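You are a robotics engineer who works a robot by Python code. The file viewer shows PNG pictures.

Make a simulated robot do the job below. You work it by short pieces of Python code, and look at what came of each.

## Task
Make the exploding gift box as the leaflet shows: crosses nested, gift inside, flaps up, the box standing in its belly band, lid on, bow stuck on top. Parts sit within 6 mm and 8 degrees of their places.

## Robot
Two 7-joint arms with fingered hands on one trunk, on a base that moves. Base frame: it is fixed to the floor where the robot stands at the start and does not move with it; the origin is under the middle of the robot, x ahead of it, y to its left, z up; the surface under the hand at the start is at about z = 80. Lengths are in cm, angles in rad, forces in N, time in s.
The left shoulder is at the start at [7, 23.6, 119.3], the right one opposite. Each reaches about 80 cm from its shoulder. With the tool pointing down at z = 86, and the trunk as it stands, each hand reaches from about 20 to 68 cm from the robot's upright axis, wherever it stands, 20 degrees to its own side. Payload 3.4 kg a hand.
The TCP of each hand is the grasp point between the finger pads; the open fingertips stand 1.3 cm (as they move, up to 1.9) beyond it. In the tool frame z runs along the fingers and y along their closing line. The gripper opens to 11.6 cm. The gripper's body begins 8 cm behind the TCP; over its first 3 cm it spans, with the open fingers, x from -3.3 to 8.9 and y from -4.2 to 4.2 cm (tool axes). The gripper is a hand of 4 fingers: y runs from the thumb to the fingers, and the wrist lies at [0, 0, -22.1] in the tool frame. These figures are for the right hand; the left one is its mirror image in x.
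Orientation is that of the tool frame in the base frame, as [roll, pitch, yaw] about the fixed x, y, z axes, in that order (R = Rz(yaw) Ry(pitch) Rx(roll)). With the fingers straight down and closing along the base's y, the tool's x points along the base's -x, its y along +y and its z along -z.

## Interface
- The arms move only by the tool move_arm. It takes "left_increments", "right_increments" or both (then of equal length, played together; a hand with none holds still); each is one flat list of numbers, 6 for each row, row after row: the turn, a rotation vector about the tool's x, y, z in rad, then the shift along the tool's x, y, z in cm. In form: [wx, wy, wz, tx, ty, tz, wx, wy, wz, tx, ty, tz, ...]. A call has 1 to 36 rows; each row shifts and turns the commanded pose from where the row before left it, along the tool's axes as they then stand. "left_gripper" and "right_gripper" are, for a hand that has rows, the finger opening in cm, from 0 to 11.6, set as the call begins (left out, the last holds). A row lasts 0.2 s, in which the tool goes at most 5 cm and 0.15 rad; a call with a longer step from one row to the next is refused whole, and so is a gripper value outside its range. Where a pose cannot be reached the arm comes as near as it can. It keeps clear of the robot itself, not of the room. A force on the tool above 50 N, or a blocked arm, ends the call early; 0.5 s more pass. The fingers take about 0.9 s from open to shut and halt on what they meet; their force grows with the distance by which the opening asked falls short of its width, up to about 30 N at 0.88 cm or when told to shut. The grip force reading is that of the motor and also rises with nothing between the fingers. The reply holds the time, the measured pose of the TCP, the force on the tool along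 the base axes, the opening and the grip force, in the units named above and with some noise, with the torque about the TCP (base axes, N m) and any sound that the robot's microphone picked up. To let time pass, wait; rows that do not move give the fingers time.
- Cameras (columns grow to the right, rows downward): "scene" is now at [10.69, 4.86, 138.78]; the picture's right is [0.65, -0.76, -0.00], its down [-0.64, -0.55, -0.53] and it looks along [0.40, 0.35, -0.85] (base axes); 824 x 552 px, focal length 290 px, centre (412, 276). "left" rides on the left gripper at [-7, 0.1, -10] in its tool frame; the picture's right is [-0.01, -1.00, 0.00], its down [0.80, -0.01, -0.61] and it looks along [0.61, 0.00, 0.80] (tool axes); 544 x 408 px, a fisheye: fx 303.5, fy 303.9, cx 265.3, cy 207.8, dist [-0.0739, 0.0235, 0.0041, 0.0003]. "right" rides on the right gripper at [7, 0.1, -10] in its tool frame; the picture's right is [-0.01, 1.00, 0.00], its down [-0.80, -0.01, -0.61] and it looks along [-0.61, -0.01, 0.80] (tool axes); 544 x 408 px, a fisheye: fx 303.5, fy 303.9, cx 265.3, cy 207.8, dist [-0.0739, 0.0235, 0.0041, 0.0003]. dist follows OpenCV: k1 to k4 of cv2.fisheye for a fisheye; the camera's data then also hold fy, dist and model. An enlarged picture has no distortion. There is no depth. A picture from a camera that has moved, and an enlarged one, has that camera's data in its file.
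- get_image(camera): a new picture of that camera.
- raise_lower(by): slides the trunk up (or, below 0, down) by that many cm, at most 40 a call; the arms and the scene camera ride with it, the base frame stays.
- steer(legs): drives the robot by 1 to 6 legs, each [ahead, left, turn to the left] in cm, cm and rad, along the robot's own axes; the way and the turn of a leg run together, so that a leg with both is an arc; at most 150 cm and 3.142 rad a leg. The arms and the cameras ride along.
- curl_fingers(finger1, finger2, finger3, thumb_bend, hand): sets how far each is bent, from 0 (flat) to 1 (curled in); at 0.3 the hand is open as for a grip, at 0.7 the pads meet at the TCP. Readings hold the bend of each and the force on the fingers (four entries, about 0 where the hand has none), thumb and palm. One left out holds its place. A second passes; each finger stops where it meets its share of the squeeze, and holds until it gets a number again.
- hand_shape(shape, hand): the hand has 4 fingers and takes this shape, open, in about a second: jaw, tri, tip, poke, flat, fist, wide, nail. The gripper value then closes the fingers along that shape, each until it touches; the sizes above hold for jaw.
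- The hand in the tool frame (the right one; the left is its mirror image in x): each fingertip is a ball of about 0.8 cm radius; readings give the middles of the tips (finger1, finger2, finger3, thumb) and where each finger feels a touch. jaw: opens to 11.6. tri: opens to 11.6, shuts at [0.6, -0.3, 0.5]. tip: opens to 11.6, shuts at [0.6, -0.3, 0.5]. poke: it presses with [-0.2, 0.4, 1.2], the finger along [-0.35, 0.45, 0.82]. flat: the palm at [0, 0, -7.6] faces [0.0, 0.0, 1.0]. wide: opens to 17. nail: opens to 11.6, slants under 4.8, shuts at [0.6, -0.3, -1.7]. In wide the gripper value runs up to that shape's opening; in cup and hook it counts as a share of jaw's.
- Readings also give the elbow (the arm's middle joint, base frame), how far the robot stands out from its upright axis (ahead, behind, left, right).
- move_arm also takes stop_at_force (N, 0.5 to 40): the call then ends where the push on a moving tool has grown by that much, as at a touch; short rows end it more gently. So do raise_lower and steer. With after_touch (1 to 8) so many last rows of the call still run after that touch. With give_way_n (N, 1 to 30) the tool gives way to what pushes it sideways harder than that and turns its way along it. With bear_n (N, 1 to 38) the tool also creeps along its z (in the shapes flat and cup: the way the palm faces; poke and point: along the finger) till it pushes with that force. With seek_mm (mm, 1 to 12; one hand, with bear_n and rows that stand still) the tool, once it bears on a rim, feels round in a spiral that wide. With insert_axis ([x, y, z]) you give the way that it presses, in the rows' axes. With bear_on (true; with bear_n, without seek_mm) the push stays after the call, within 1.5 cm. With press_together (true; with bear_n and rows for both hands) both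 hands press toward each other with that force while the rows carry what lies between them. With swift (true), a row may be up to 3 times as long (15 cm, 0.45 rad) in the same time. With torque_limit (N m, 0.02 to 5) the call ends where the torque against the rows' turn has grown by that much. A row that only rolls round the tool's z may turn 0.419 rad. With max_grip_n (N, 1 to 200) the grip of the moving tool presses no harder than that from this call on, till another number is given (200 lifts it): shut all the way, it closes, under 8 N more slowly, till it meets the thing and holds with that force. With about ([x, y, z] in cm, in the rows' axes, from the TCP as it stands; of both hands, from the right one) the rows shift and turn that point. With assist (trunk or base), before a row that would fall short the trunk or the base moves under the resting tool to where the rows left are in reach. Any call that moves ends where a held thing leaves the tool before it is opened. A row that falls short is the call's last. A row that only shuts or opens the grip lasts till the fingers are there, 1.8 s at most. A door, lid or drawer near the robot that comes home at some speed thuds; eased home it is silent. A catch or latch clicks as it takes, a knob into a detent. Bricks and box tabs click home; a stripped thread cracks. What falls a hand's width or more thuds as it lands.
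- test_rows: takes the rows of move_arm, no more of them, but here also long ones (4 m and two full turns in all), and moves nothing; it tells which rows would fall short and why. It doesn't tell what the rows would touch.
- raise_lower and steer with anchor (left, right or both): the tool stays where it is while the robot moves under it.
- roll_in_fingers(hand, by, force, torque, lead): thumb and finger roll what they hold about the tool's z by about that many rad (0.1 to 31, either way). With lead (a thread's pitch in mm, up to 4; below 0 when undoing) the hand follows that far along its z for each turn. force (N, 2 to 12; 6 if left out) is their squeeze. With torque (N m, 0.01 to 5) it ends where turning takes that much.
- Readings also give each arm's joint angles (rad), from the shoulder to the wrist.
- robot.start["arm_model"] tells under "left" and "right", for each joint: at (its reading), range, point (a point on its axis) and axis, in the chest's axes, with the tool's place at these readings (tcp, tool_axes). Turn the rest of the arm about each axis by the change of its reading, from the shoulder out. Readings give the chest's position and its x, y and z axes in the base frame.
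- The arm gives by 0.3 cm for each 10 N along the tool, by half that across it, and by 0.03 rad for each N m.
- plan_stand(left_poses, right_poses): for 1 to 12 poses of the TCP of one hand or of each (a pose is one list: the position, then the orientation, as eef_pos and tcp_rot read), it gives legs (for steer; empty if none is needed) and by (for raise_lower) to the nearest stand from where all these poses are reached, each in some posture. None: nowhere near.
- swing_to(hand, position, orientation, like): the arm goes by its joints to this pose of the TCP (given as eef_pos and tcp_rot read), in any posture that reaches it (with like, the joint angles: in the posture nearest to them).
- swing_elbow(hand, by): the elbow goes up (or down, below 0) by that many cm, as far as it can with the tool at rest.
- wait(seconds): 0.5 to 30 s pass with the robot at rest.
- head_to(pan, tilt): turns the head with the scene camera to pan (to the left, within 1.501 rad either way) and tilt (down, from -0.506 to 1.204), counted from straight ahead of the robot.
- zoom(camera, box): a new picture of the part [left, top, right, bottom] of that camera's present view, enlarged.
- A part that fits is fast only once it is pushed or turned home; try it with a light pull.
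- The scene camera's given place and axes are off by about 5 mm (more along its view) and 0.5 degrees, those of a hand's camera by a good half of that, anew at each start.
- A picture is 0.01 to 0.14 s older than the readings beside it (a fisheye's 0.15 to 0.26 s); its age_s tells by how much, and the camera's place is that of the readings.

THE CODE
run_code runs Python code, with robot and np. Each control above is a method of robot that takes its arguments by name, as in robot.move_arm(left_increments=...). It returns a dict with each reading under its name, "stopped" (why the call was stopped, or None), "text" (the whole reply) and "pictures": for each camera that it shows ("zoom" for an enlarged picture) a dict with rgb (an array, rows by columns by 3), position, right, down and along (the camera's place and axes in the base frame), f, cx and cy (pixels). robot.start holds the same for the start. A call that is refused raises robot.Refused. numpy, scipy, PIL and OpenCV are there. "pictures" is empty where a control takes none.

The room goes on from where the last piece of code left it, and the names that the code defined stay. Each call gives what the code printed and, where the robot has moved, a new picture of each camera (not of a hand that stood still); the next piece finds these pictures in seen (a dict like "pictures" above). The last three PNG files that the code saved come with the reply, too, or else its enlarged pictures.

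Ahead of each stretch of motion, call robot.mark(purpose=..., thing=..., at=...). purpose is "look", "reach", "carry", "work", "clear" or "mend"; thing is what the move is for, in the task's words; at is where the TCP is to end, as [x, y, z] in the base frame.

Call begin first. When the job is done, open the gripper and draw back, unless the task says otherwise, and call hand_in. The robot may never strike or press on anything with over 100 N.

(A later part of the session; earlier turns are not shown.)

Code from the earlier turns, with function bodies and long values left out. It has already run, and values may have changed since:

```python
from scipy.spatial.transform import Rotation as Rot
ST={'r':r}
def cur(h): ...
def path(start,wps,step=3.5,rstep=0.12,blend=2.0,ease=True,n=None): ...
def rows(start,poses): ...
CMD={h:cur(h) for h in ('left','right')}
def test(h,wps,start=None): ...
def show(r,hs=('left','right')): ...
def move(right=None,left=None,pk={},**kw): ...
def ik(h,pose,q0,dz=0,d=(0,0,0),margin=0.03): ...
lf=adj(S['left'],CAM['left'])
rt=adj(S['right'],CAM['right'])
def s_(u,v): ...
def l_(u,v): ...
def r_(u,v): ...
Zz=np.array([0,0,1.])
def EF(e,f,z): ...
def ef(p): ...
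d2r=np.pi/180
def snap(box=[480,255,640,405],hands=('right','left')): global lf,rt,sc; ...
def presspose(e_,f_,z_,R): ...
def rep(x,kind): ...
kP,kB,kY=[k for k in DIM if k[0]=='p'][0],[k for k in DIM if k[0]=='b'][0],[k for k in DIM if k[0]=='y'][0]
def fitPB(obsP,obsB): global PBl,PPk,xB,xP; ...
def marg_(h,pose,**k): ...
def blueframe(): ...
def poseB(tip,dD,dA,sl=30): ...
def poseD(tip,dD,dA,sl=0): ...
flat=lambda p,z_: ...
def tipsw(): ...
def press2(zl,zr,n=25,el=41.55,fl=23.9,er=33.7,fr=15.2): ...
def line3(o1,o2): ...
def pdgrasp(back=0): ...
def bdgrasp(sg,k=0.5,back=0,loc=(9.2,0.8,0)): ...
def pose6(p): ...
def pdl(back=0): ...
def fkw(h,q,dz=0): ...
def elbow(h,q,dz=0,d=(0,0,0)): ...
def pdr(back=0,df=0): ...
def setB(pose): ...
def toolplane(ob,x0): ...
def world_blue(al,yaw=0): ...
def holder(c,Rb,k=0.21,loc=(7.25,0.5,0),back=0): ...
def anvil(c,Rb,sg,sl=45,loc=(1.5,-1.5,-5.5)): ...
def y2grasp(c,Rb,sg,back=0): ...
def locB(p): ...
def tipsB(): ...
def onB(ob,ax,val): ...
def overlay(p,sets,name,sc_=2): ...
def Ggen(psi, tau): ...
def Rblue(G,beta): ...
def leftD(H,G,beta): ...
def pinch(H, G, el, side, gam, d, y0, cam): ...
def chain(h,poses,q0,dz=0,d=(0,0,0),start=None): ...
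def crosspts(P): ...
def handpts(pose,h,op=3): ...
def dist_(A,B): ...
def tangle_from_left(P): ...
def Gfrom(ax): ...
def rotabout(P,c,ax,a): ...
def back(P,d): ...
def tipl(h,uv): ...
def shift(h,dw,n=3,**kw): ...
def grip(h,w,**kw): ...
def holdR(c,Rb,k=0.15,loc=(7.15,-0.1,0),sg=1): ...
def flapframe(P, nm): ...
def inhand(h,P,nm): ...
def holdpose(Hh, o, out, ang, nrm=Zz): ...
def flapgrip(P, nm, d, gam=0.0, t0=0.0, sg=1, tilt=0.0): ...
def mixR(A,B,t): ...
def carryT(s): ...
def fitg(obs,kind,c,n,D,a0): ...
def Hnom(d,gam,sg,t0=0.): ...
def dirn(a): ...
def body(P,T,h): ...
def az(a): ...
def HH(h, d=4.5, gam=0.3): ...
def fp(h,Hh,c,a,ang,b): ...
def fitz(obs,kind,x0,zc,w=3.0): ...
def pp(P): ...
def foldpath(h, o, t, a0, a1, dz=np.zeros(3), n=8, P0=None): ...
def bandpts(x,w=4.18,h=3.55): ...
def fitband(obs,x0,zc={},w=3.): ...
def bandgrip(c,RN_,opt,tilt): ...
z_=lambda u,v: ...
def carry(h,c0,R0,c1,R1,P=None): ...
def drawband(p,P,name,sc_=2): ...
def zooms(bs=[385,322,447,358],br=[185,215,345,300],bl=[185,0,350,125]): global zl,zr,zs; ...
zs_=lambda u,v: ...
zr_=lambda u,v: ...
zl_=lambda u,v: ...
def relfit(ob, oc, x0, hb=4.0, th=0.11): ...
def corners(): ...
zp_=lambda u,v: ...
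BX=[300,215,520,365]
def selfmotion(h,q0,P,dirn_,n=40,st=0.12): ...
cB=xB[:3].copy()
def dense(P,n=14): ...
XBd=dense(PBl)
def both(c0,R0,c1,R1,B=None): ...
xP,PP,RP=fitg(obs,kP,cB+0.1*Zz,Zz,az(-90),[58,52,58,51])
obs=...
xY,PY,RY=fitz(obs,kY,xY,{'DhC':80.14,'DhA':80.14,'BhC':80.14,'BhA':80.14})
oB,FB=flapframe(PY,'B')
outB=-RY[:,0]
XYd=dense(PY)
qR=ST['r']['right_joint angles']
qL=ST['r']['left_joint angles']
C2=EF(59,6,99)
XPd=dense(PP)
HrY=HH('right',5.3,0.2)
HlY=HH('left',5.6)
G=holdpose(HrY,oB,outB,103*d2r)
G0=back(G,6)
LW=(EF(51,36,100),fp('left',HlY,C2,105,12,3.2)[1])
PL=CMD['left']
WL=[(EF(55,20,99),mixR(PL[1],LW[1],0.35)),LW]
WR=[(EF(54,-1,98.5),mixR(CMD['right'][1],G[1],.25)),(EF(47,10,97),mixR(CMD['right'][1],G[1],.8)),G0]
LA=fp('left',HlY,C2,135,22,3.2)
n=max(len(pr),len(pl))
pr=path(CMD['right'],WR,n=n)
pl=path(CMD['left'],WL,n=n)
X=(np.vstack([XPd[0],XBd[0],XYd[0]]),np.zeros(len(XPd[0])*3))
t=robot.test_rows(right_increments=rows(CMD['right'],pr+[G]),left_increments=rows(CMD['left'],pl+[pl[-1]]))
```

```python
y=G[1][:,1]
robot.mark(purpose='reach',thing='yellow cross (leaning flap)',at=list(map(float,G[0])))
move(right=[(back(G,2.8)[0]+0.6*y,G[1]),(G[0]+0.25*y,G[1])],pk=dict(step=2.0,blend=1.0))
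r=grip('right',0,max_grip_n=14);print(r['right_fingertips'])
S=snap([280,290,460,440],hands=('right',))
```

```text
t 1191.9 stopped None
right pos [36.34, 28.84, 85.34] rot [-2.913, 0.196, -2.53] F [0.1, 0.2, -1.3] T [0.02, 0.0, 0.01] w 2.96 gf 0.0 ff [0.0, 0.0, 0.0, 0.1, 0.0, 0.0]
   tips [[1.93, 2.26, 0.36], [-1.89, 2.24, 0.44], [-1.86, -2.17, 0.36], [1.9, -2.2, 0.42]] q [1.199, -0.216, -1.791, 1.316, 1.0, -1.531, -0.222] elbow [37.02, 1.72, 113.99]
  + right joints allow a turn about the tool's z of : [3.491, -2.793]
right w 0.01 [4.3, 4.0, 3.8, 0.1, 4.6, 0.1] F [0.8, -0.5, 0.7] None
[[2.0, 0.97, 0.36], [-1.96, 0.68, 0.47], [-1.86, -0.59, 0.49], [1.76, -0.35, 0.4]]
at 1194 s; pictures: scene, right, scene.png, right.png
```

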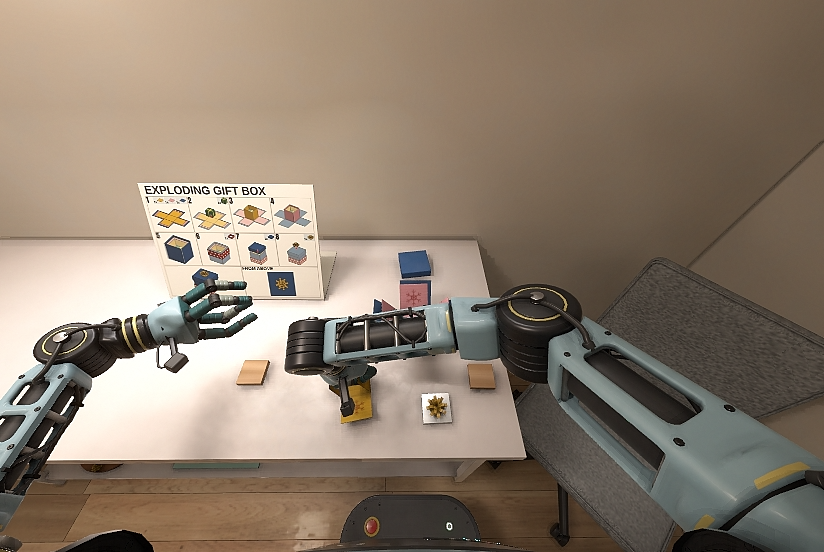

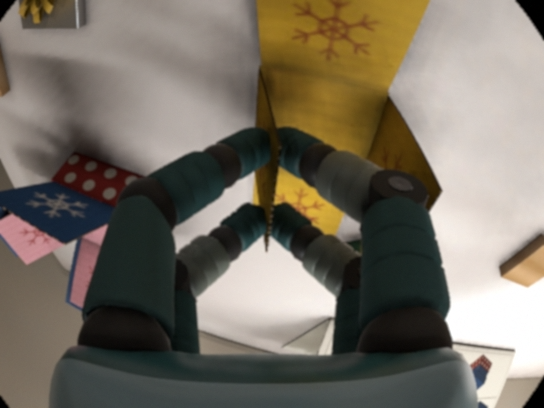

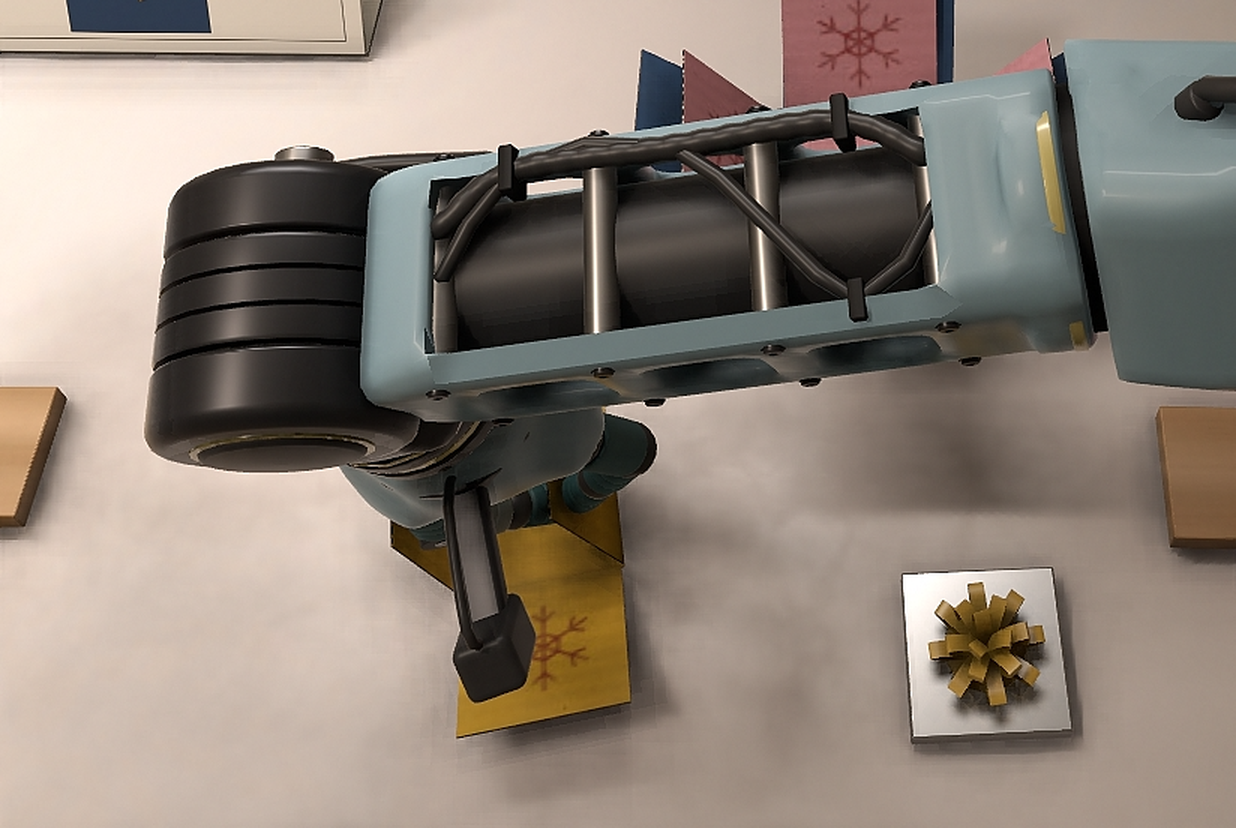

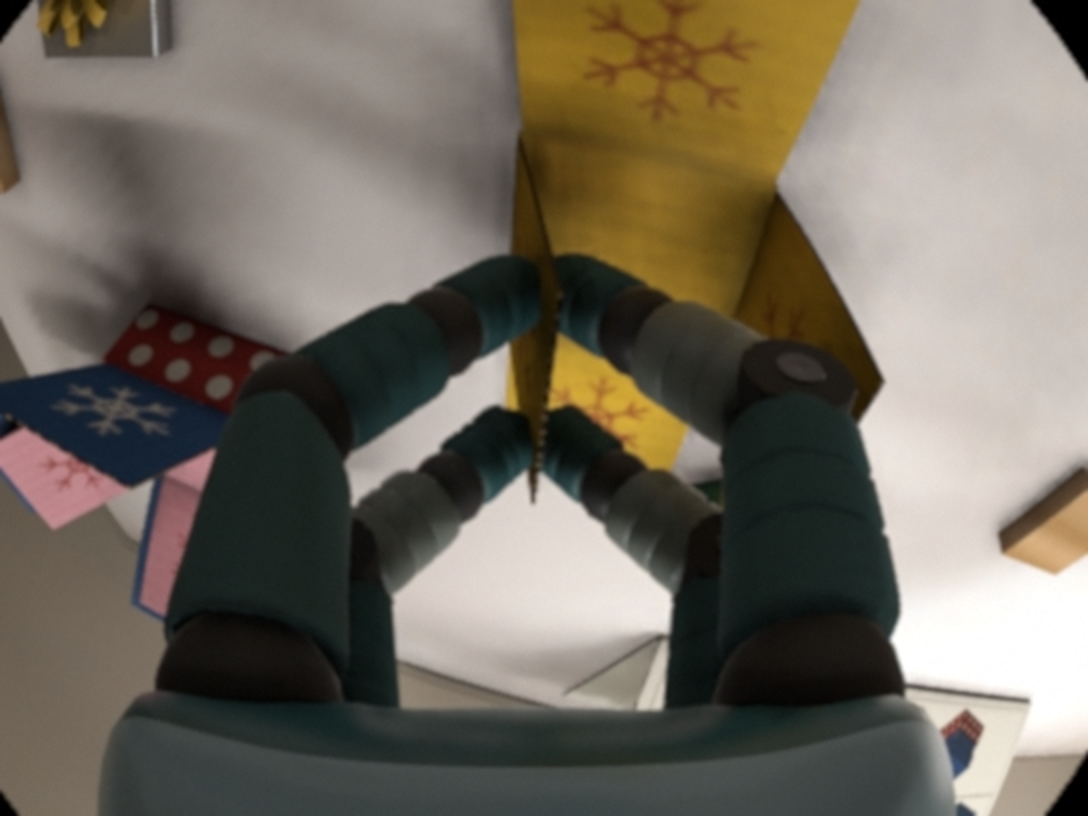

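```python
C2=EF(59,6,99);P=CMD['right']
H1=fp('right',HrY,C2,-135,96,3.2)
WR=[(P[0]+4*Zz,P[1]),fp('right',HrY,EF(46,16,94),-85,100,3.2),fp('right',HrY,EF(53,11,98.5),-110,97,3.2),H1]
print(chain('right',WR,ST['r']['right_joint angles'],start=cur('right')));test('right',WR)
robot.mark(purpose='carry',thing='yellow cross (to set its flaps)',at=list(map(float,H1[0])))
move(right=WR,pk=dict(step=3))
S=snap(BX)
```

```text
[(0.2, 0.0, [1.26, -0.2, -1.73, 1.38, 1.04, -1.6, -0.23]), (0.24, 0.0, [1.4, -0.11, -1.52, 1.47, 1.18, -1.76, -0.15]), (0.3, 0.0, [1.62, -0.0, -1.58, 1.35, 1.43, -1.71, 0.08]), (0.3, 0.0, [1.65, 0.01, -1.63, 1.11, 1.51, -1.71, 0.27])]
every row is in reach
right fingertips at the last pose, as now bent (base frame): [[51.4, 23.8, 103.4], [54.6, 22.0, 104.2], [54.1, 21.0, 104.3], [51.0, 22.8, 103.6]]
t 1197.4 stopped None
right pos [52.81, 22.57, 104.26] rot [-3.036, 0.202, 2.701] F [0.7, 0.3, -0.1] T [-0.03, -0.02, -0.02] w 0.01 gf 14.2 ff [13.6, 11.5, 10.9, 0.0, 14.0, 0.0]
   tips [[1.92, 0.85, 0.36], [-1.92, 0.59, 0.4], [-1.78, -0.5, 0.39], [1.85, -0.31, 0.37]] q [1.496, 0.012, -1.41, 1.138, 1.267, -1.836, 0.264] elbow [41.9, -3.49, 122.73]
  + right_touch : [[1.92, 0.23, 0.35], [-1.82, 0.12, 0.27], [-1.86, 0.02, 0.42], [1.83, 0.19, 0.42]]
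  + right joints allow a turn about the tool's z of : [2.793, -3.142]
at 1197 s; pictures: scene, right, scene.png, right.png, left.png
```

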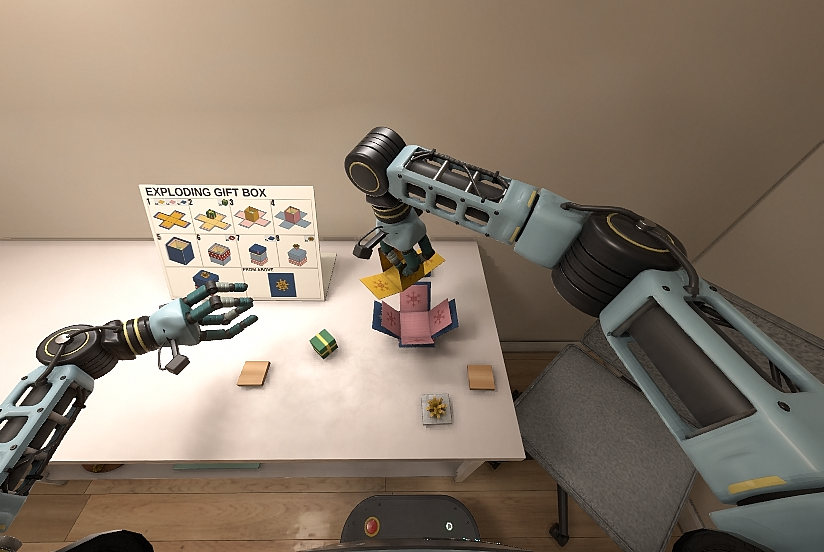

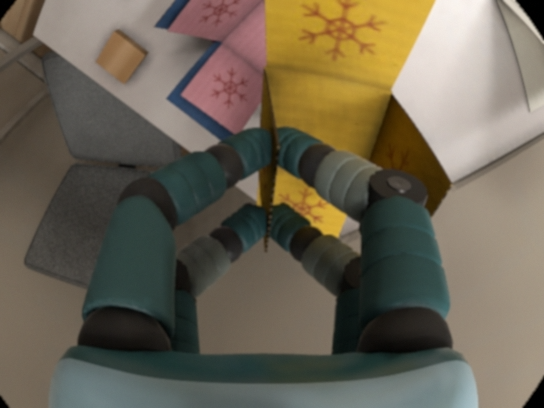

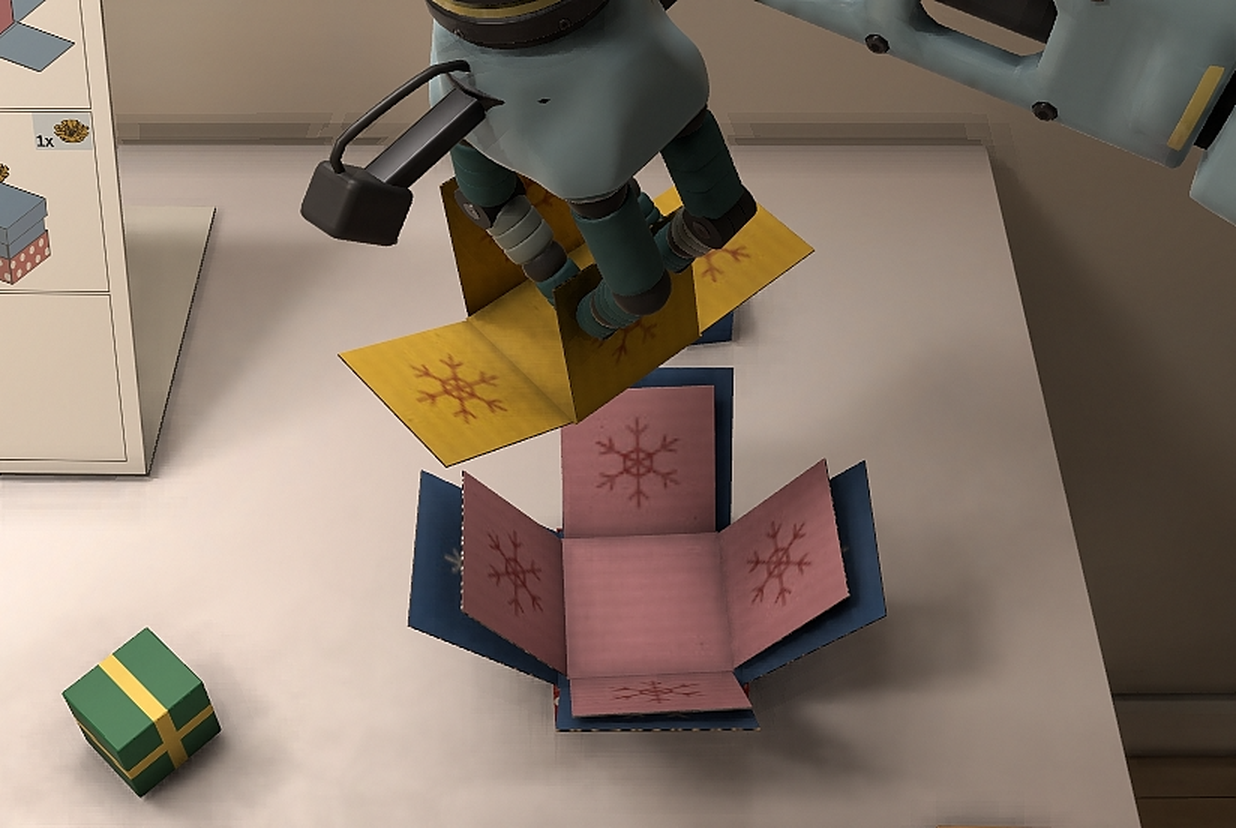

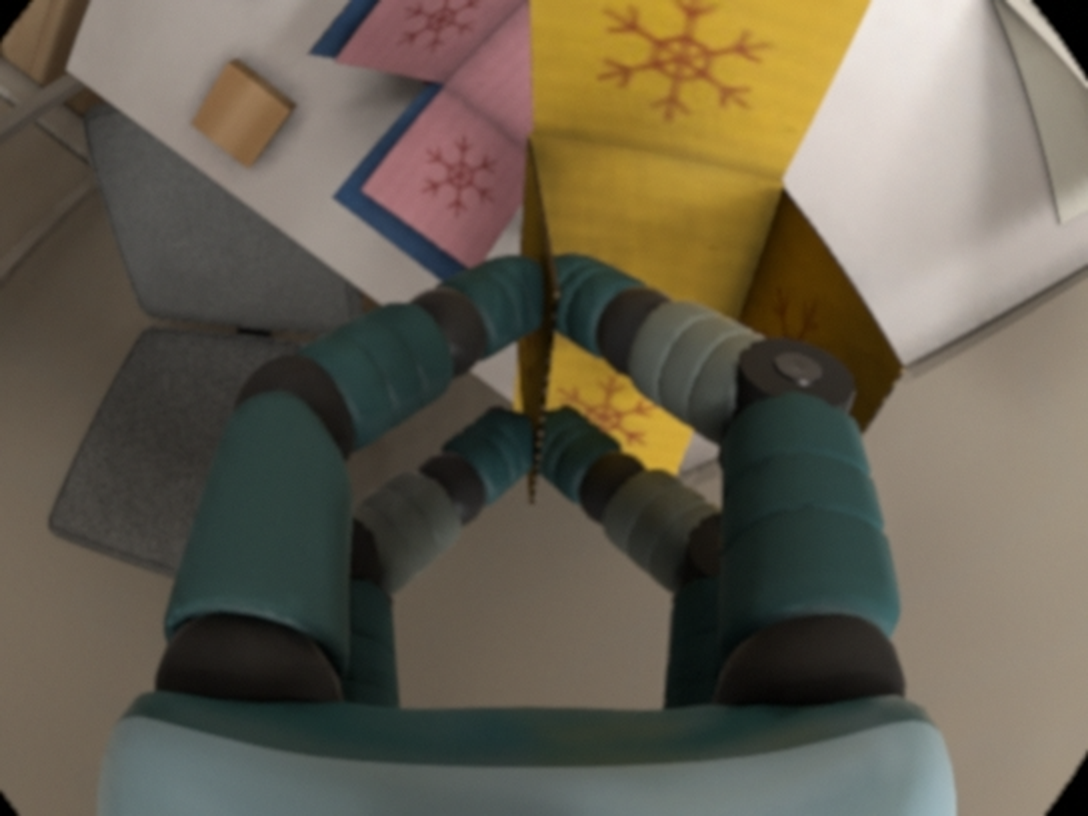

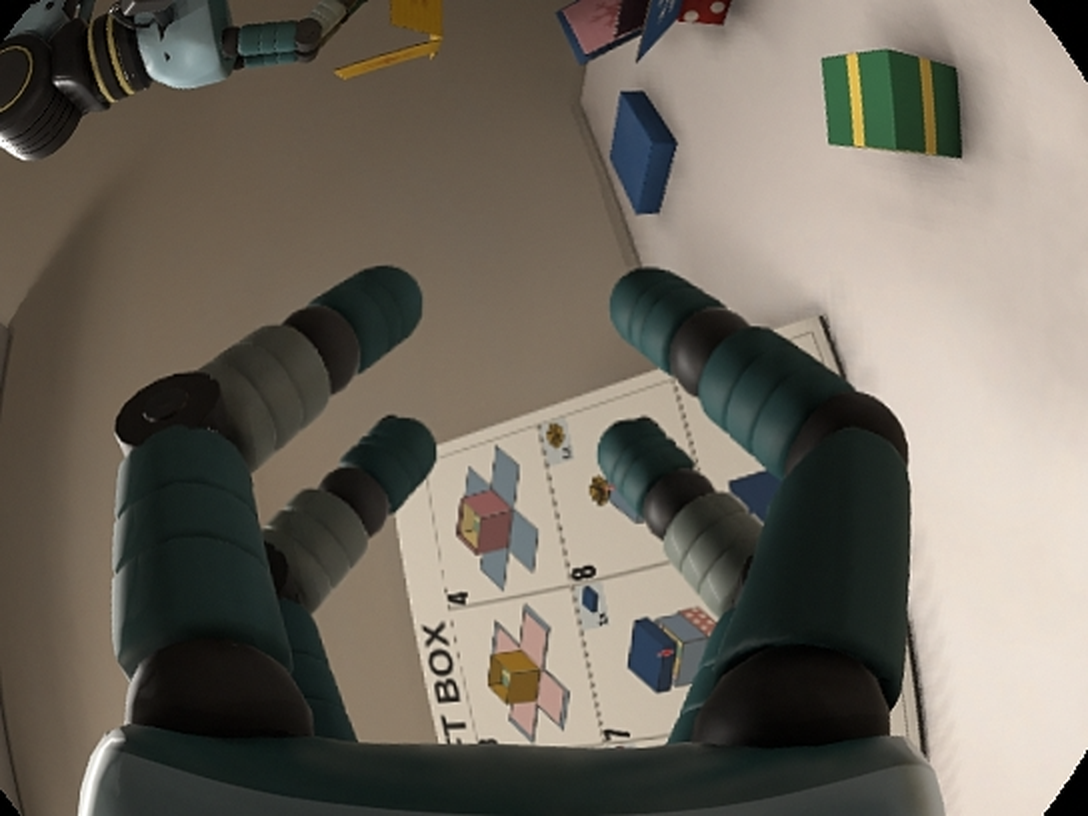

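```python
obs={'AtD':[s_(337,354)],'AtB':[s_(447,467)],'AhD':[s_(469,320),r_(784,181)],'AhB':[s_(572,422),r_(531,134)],'BtA':[s_(553,290),r_(557,295)],'BhC':[s_(700,336)],'CtB':[s_(815,249)],'DtA':[s_(440,184),r_(902,373)],'BtC':[r_(532,503)]}
xY,PY,RY=fitg(obs,kY,C2,Zz,az(45),[77,25,105,2])
GL=flapgrip(PY,'A',5.6,0.3);GL0=back(GL,6);print(pp(GL))
qL=np.array(ST['r']['left_joint angles']);qN,e=ik('left',GL0,[-0.2,0.6,-0.5,2.3,0.1,-0.6,0.4],margin=0.1);print(qN.round(2),e)
X=(np.vstack([XPd[0],XBd[0],dense(PY)[0]]),np.zeros(len(XPd[0])*3))
for s in np.linspace(0,1,9):
    P=fkw('left',qL*(1-s)+qN*s);H=handpts(P,'left',3.5);print(ef(P[0]).round(0),round(dist_(H,X),1),round(dist_(H,handpts(cur('right'),'right',0)),1),(H[0][:,2]-H[1]).min().round(0))
print(dist_(handpts(GL,'left',3.5),handpts(cur('right'),'right',0)))
```

```text
[0.03 0.02 0.06 0.07 0.04 0.05 0.01 0.02 0.08 0.01 0.05 0.04 0.13]
yellow c [58.94  5.91 99.16] n [-0.06 -0.05  1.  ] D [0.75 0.65 0.08] ang DABC [ 78.  25. 105.   3.]
   {'DhC': [63.4, 5.7, 99.4], 'DhA': [59.3, 10.3, 99.4], 'BhC': [58.6, 1.5, 98.9], 'BhA': [54.5, 6.2, 98.9], 'DtC': [64.0, 6.2, 105.8], 'DtA': [60.0, 10.9, 105.8], 'CtD': [67.5, 0.7, 99.8], 'CtB': [62.9, -3.4, 99.3]}
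p [ 53.38  12.03 101.54] z [ 0.81 -0.44 -0.38] y [ 0.22 -0.37  0.9 ] x [0.54 0.82 0.2 ]
[-0.37 -0.13 -0.13  2.41  0.39 -0.98 -0.75] 3.863184170604008
[ 51.  36. 100.] 19.4 21.9 95.0
[ 54.  34. 103.] 17.0 18.7 97.0
[ 56.  33. 106.] 16.5 17.7 96.0
[ 58.  34. 106.] 15.7 17.8 96.0
[ 58.  33. 105.] 13.1 15.7 96.0
[ 58.  31. 103.] 10.7 13.8 97.0
[ 57.  27. 101.] 8.7 11.8 95.0
[ 55.  21. 100.] 3.1 7.4 96.0
[ 52.  14. 102.] 0.9 3.4 97.0
2.439560254405703
at 1197 s; pictures: none, as the robot has not moved
```

```python
oA,FA=flapframe(PY,'A')
Rl=Rot.from_rotvec(FA[:,1]*14*d2r).as_matrix()@GL[1];GL0=(GL[0]-5.5*(0.5*Rl[:,2]+0.5*GL[1][:,2]),Rl);print(pp(GL0))
qN,e=ik('left',GL0,[-0.2,0.6,-0.5,2.3,0.1,-0.6,0.4],margin=0.08);print(qN.round(2),e)
for s in np.linspace(0,1,9):
    P=fkw('left',qL*(1-s)+qN*s);H=handpts(P,'left',3.5);print(ef(P[0]).round(0),round(dist_(H,X),1),round(dist_(H,handpts(cur('right'),'right',0)),1),(H[0][:,2]-H[1]).min().round(0))
print(chain('left',[GL],qN,start=GL0))
```

```text
p [ 48.82  14.62 103.04] z [ 0.85 -0.51 -0.16] y [ 0.07 -0.2   0.98] x [0.53 0.84 0.14]
[-0.45  0.53 -0.27  2.43  0.17 -0.4   0.03] 0.3691781779723966
[ 51.  36. 100.] 19.4 21.9 95.0
[ 52.  32. 103.] 16.1 17.9 97.0
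[ 53.  30. 105.] 13.3 14.7 98.0
[ 54.  28. 106.] 11.0 12.3 97.0
[ 54.  26. 107.] 9.2 10.4 97.0
[ 54.  24. 106.] 7.2 8.5 98.0
[ 54.  22. 105.] 4.9 6.7 99.0
[ 52.  18. 104.] 3.5 5.1 98.0
[ 49.  15. 103.] 3.1 5.2 98.0
[(0.17, 0.0, [-0.11, 0.41, -0.42, 2.34, 0.14, -0.88, -0.0])]
at 1197 s; pictures: none, as the robot has not moved
```

```python
Rl=Rot.from_rotvec(FA[:,1]*16*d2r).as_matrix()@GL[1];GL0=(GL[0]-4.6*(0.6*Rl[:,2]+0.4*GL[1][:,2]),Rl)
qN,e=ik('left',GL0,[-0.3,0.5,-0.4,2.3,0.1,-0.5,0.2],margin=0.08);print(qN.round(2),e)
ds=[dist_(handpts(fkw('left',qL*(1-s)+qN*s),'left',3.5),X) for s in np.linspace(0,1,21)];print(min(ds))
if e<0.1 and min(ds)>1.3:
    robot.mark(purpose='reach',thing='yellow cross (next flap)',at=list(map(float,GL0[0])))
    r=robot.swing_to(hand='left',position=list(map(float,GL0[0])),orientation=list(map(float,Rot.from_matrix(GL0[1]).as_euler('xyz'))),like=list(map(float,qN)));ST['r']=r;CMD['left']=GL0;show(r,('left',))
    S=snap(BX);overlay(lf,[(PY,'red')],'left.png')
```

```text
[-0.41  0.57 -0.31  2.4   0.06 -0.35  0.17] 4.292561436473155e-05
2.5763565491569516
t 1199.3 stopped None
left pos [42.29, 29.38, 102.58] rot [1.698, -0.126, 1.343] F [-0.3, -0.4, 0.3] T [-0.03, -0.03, 0.0] w 3.56 gf 0.1 ff [0.0, 0.0, 0.0, 0.0, 0.1, 0.0]
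   tips [[-1.9, 2.67, 0.5], [1.93, 2.54, 0.5], [1.86, -2.66, 0.42], [-1.75, -2.57, 0.43]] q [-0.419, 0.557, -0.311, 2.407, 0.047, -0.36, 0.171] elbow [-8.38, 42.35, 101.46]
  + right_touch : [[1.9, 0.25, 0.35], [-1.79, 0.12, 0.31], [-1.9, -0.14, 0.36], [1.77, 0.18, 0.35]]
at 1199 s; pictures: scene, left, scene.png, right.png, left.png
```

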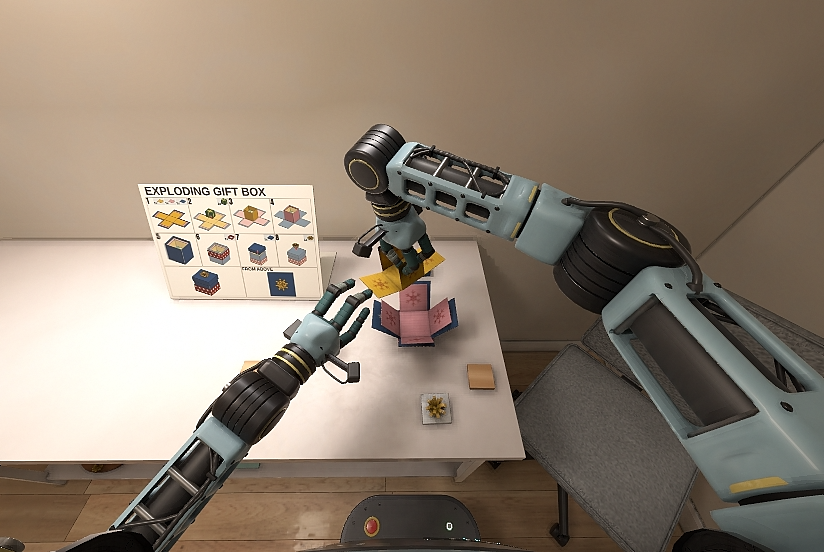

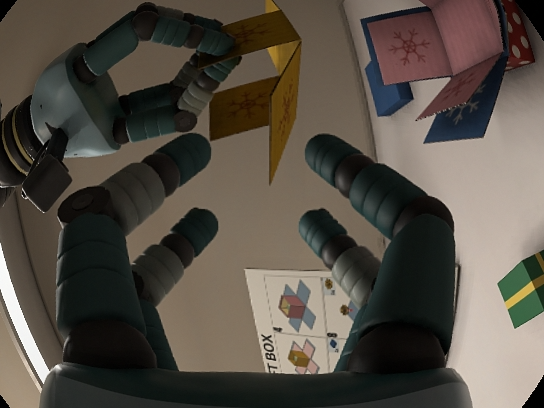

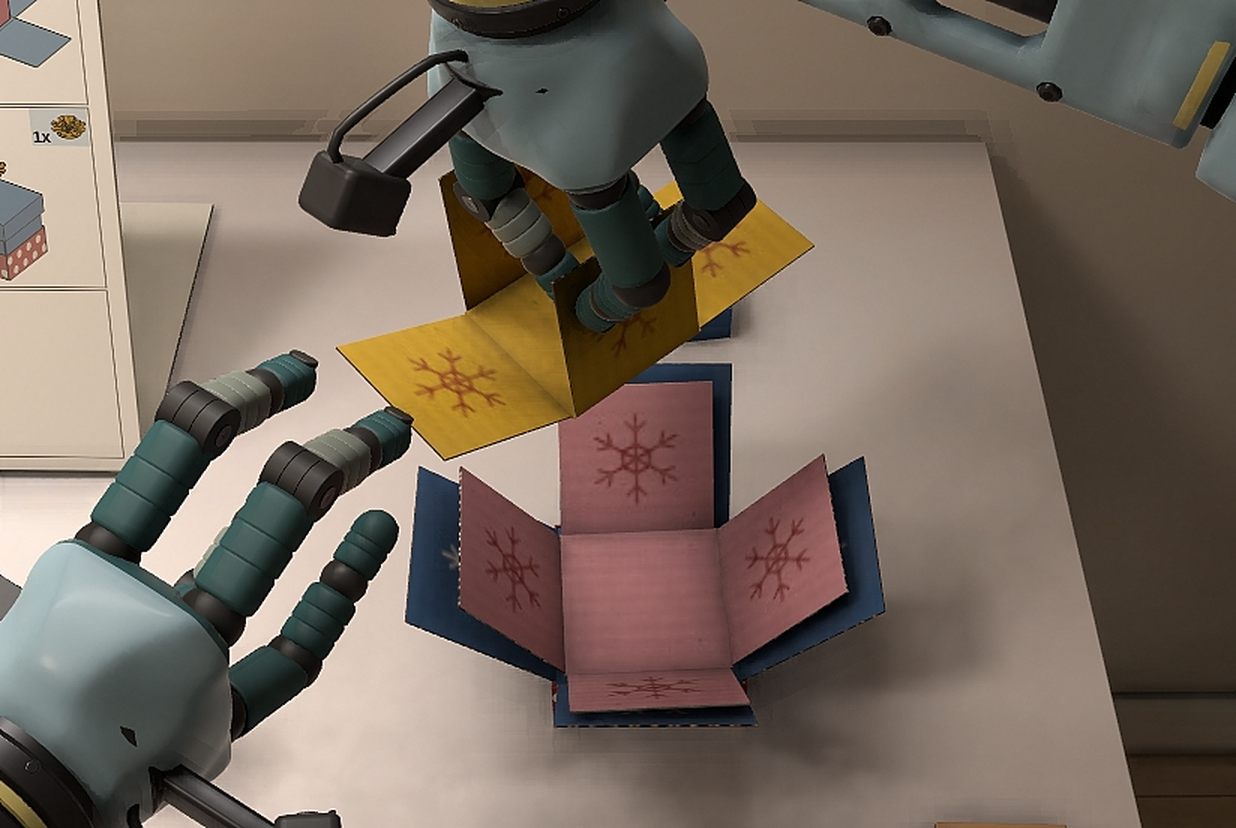

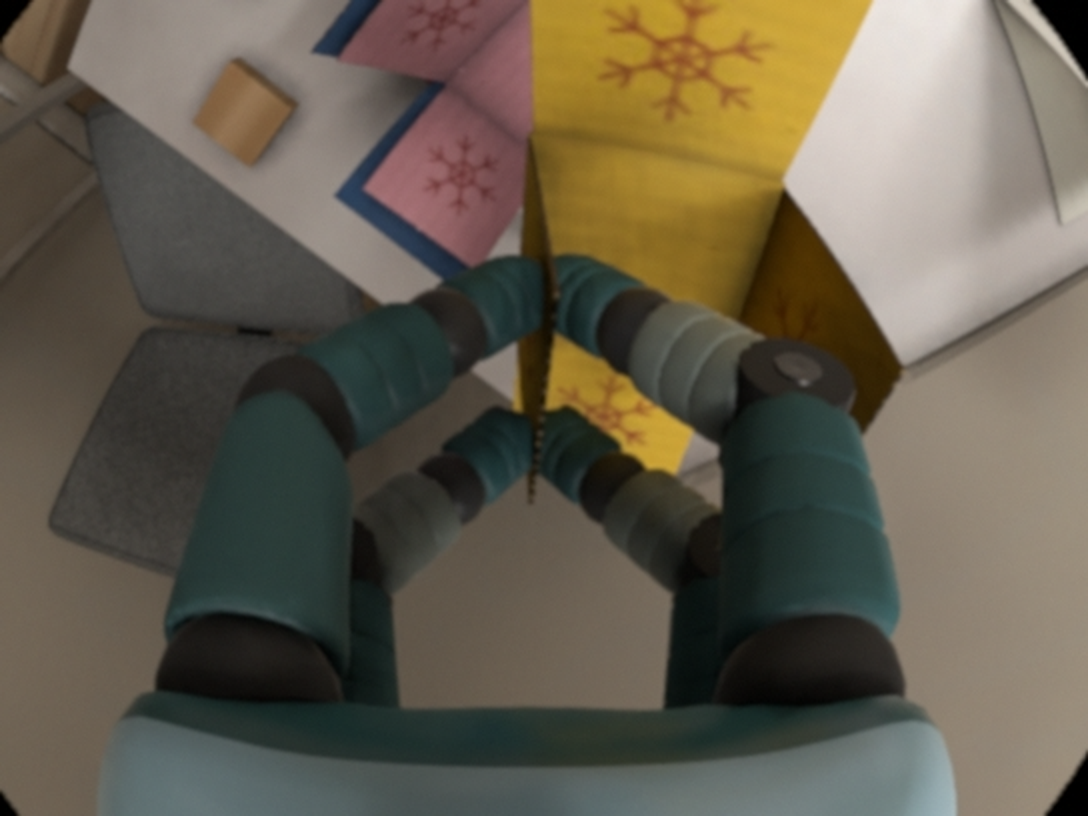

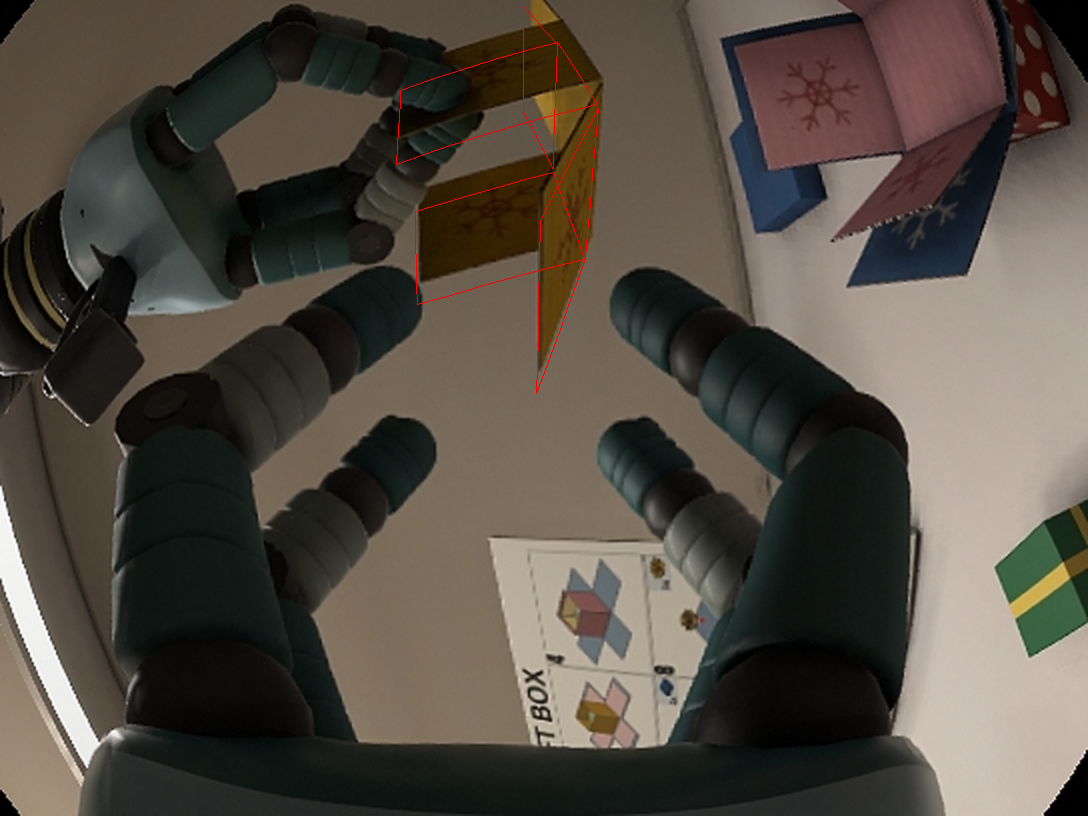

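```python
snap(BX,('right','left'))
print(xY); print(PY); print(RY)
print(pp(cur('right')), pp(cur('left')))
```

```text
[53.95 24.47 99.16  0.04 -0.07  1.04  1.35  0.44  1.83  0.06]
{'DhA': array([52.89, 28.79, 99.42]), 'DtA': array([ 53.32,  29.54, 105.75]), 'DhC': array([58.23, 25.65, 99.43]), 'DtC': array([ 58.66,  26.41, 105.76]), 'AhB': array([49.63, 23.43, 98.9 ]), 'AtB': array([ 44.53,  26.17, 101.62]), 'AhD': array([52.75, 28.75, 99.41]), 'AtD': array([ 47.65,  31.48, 102.13]), 'BhC': array([55.  , 20.15, 98.9 ]), 'BtC': array([ 55.55,  21.11, 105.2 ]), 'BhA': array([49.66, 23.29, 98.89]), 'BtA': array([ 50.21,  24.24, 105.19]), 'ChD': array([58.27, 25.51, 99.42]), 'CtD': array([63.75, 22.25, 99.81]), 'ChB': array([55.14, 20.19, 98.91]), 'CtB': array([60.63, 16.93, 99.31])}
[[ 0.5  -0.86 -0.04]
 [ 0.86  0.51 -0.07]
 [ 0.08 -0.    1.  ]]
p [ 57.1    4.29 104.19] z [ 0.07 -0.21 -0.97] y [ 0.7   0.7  -0.11] x [-0.71  0.68 -0.2 ] p [ 49.47  14.3  102.58] z [ 0.85 -0.51 -0.13] y [ 0.04 -0.17  0.98] x [0.52 0.84 0.13]
at 1199 s; pictures: scene.png, right.png, left.png
```

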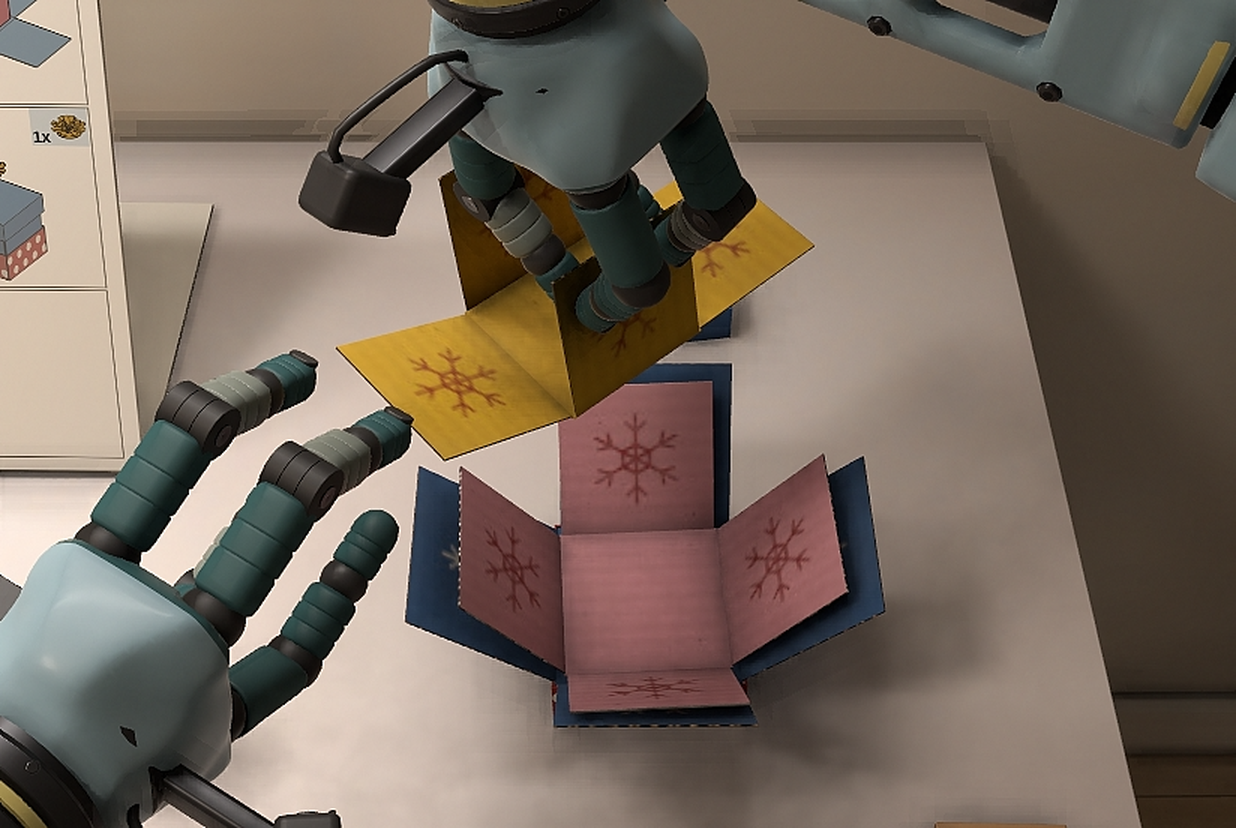

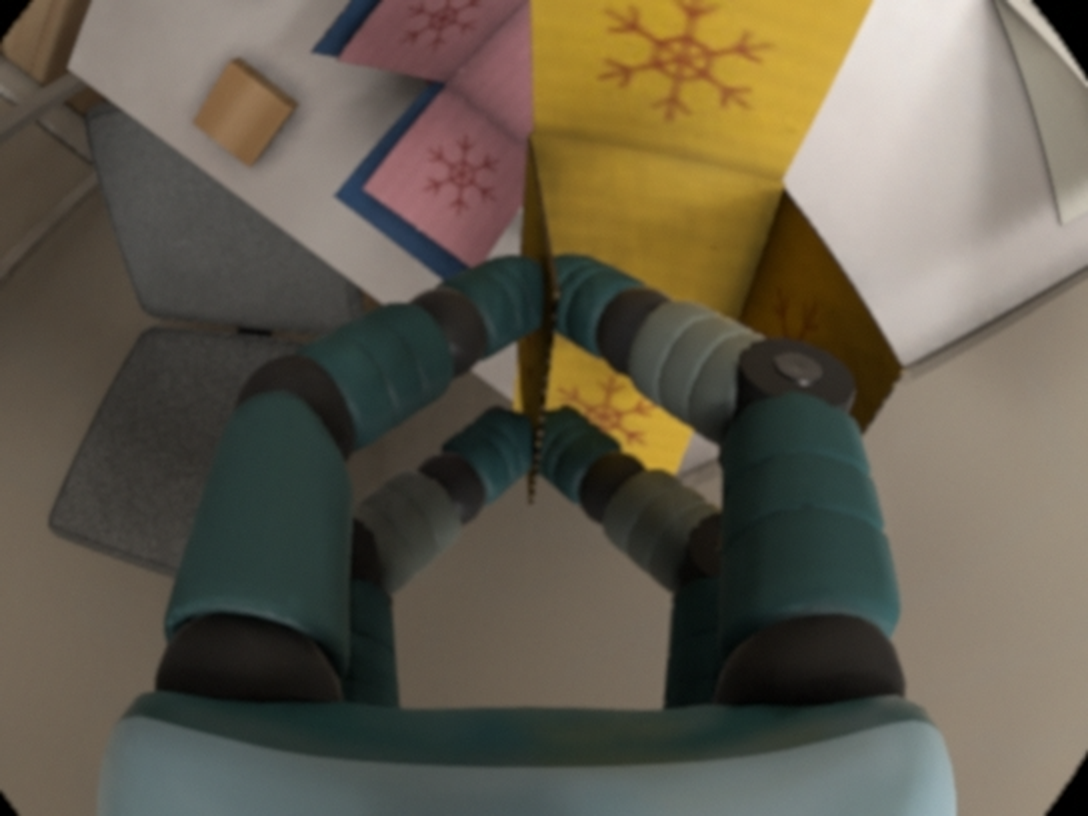

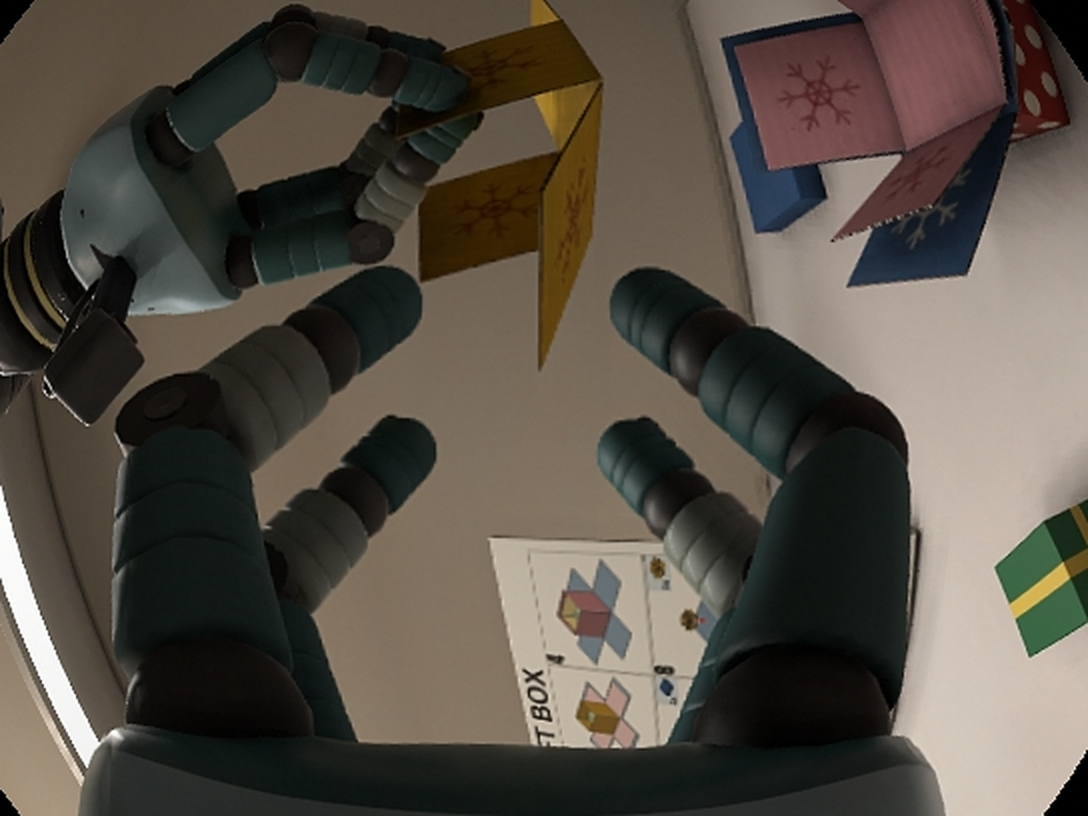

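```python
obs={'AtD':[s_(335,348),l_(539,373)],'AtB':[s_(444,460),l_(545,187)],'AhD':[s_(467,314),r_(784,183)],'AhB':[s_(571,416),r_(531,134),l_(603,80)],
'BtA':[s_(552,283),r_(557,295),l_(397,137)],'BhC':[s_(700,330)],'CtB':[s_(815,245)],'DtA':[s_(439,177),r_(902,373),l_(420,282)],'BtC':[r_(532,503)]}
xY,PY,RY=fitg(obs,kY,xY[:3],RY[:,2],RY[:,0],[78,25,105,3])
print(inhand('right',PY,'B'))
GL=flapgrip(PY,'A',5.6,0.3);print(pp(GL));print(pp(cur('left')))
# tips of the flap in the left tool frame
p,R=cur('left')
for k in ('AtB','AtD','AhB','AhD'): print(k,(R.T@(PY[k]-p)).round(2))
print('GL in tool',(R.T@(GL[0]-p)).round(2),Rot.from_matrix(R.T@GL[1]).as_rotvec().round(3))
print('clear',dist_(handpts(GL,'left',3.5),handpts(cur('right'),'right',0)))
overlay(lf,[(PY,(255,0,0))],'ol.png',2)
```

```text
[0.13 0.44 0.14 0.63 0.05 0.15 0.13 0.07 0.81 0.12 0.04 0.74 0.06 0.02 0.05 0.06 0.77 0.03]
yellow c [59.09  5.79 99.09] n [-0.06 -0.06  1.  ] D [0.75 0.66 0.09] ang DABC [ 77.  25. 105.   2.]
   {'DhC': [63.5, 5.6, 99.4], 'DhA': [59.4, 10.2, 99.4], 'BhC': [58.7, 1.4, 98.8], 'BhA': [54.6, 6.0, 98.8], 'DtC': [64.2, 6.2, 105.7], 'DtA': [60.2, 10.8, 105.7], 'CtD': [67.7, 0.6, 99.6], 'CtB': [63.1, -3.5, 99.0]}
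(array([ 5.41, -0.21, -0.21]), array([[-0.21,  0.06, -0.97],
       [-0.98, -0.06,  0.21],
       [-0.05,  1.  ,  0.07]]))
p [ 53.48  11.89 101.45] z [ 0.82 -0.44 -0.37] y [ 0.22 -0.37  0.9 ] x [0.53 0.82 0.21]
p [ 49.47  14.3  102.58] z [ 0.85 -0.51 -0.13] y [ 0.04 -0.17  0.98] x [0.52 0.84 0.13]
AtB [-2.81 -0.32  3.15]
AtD [ 3.1  -0.3   4.97]
AhB [-4.62 -2.06  9.02]
AhD [ 1.29 -2.04 10.85]
GL in tool [-0.08 -0.52  4.79] [0.26 0.   0.08]
clear 2.5380077953729634
at 1199 s; pictures: ol.png
```

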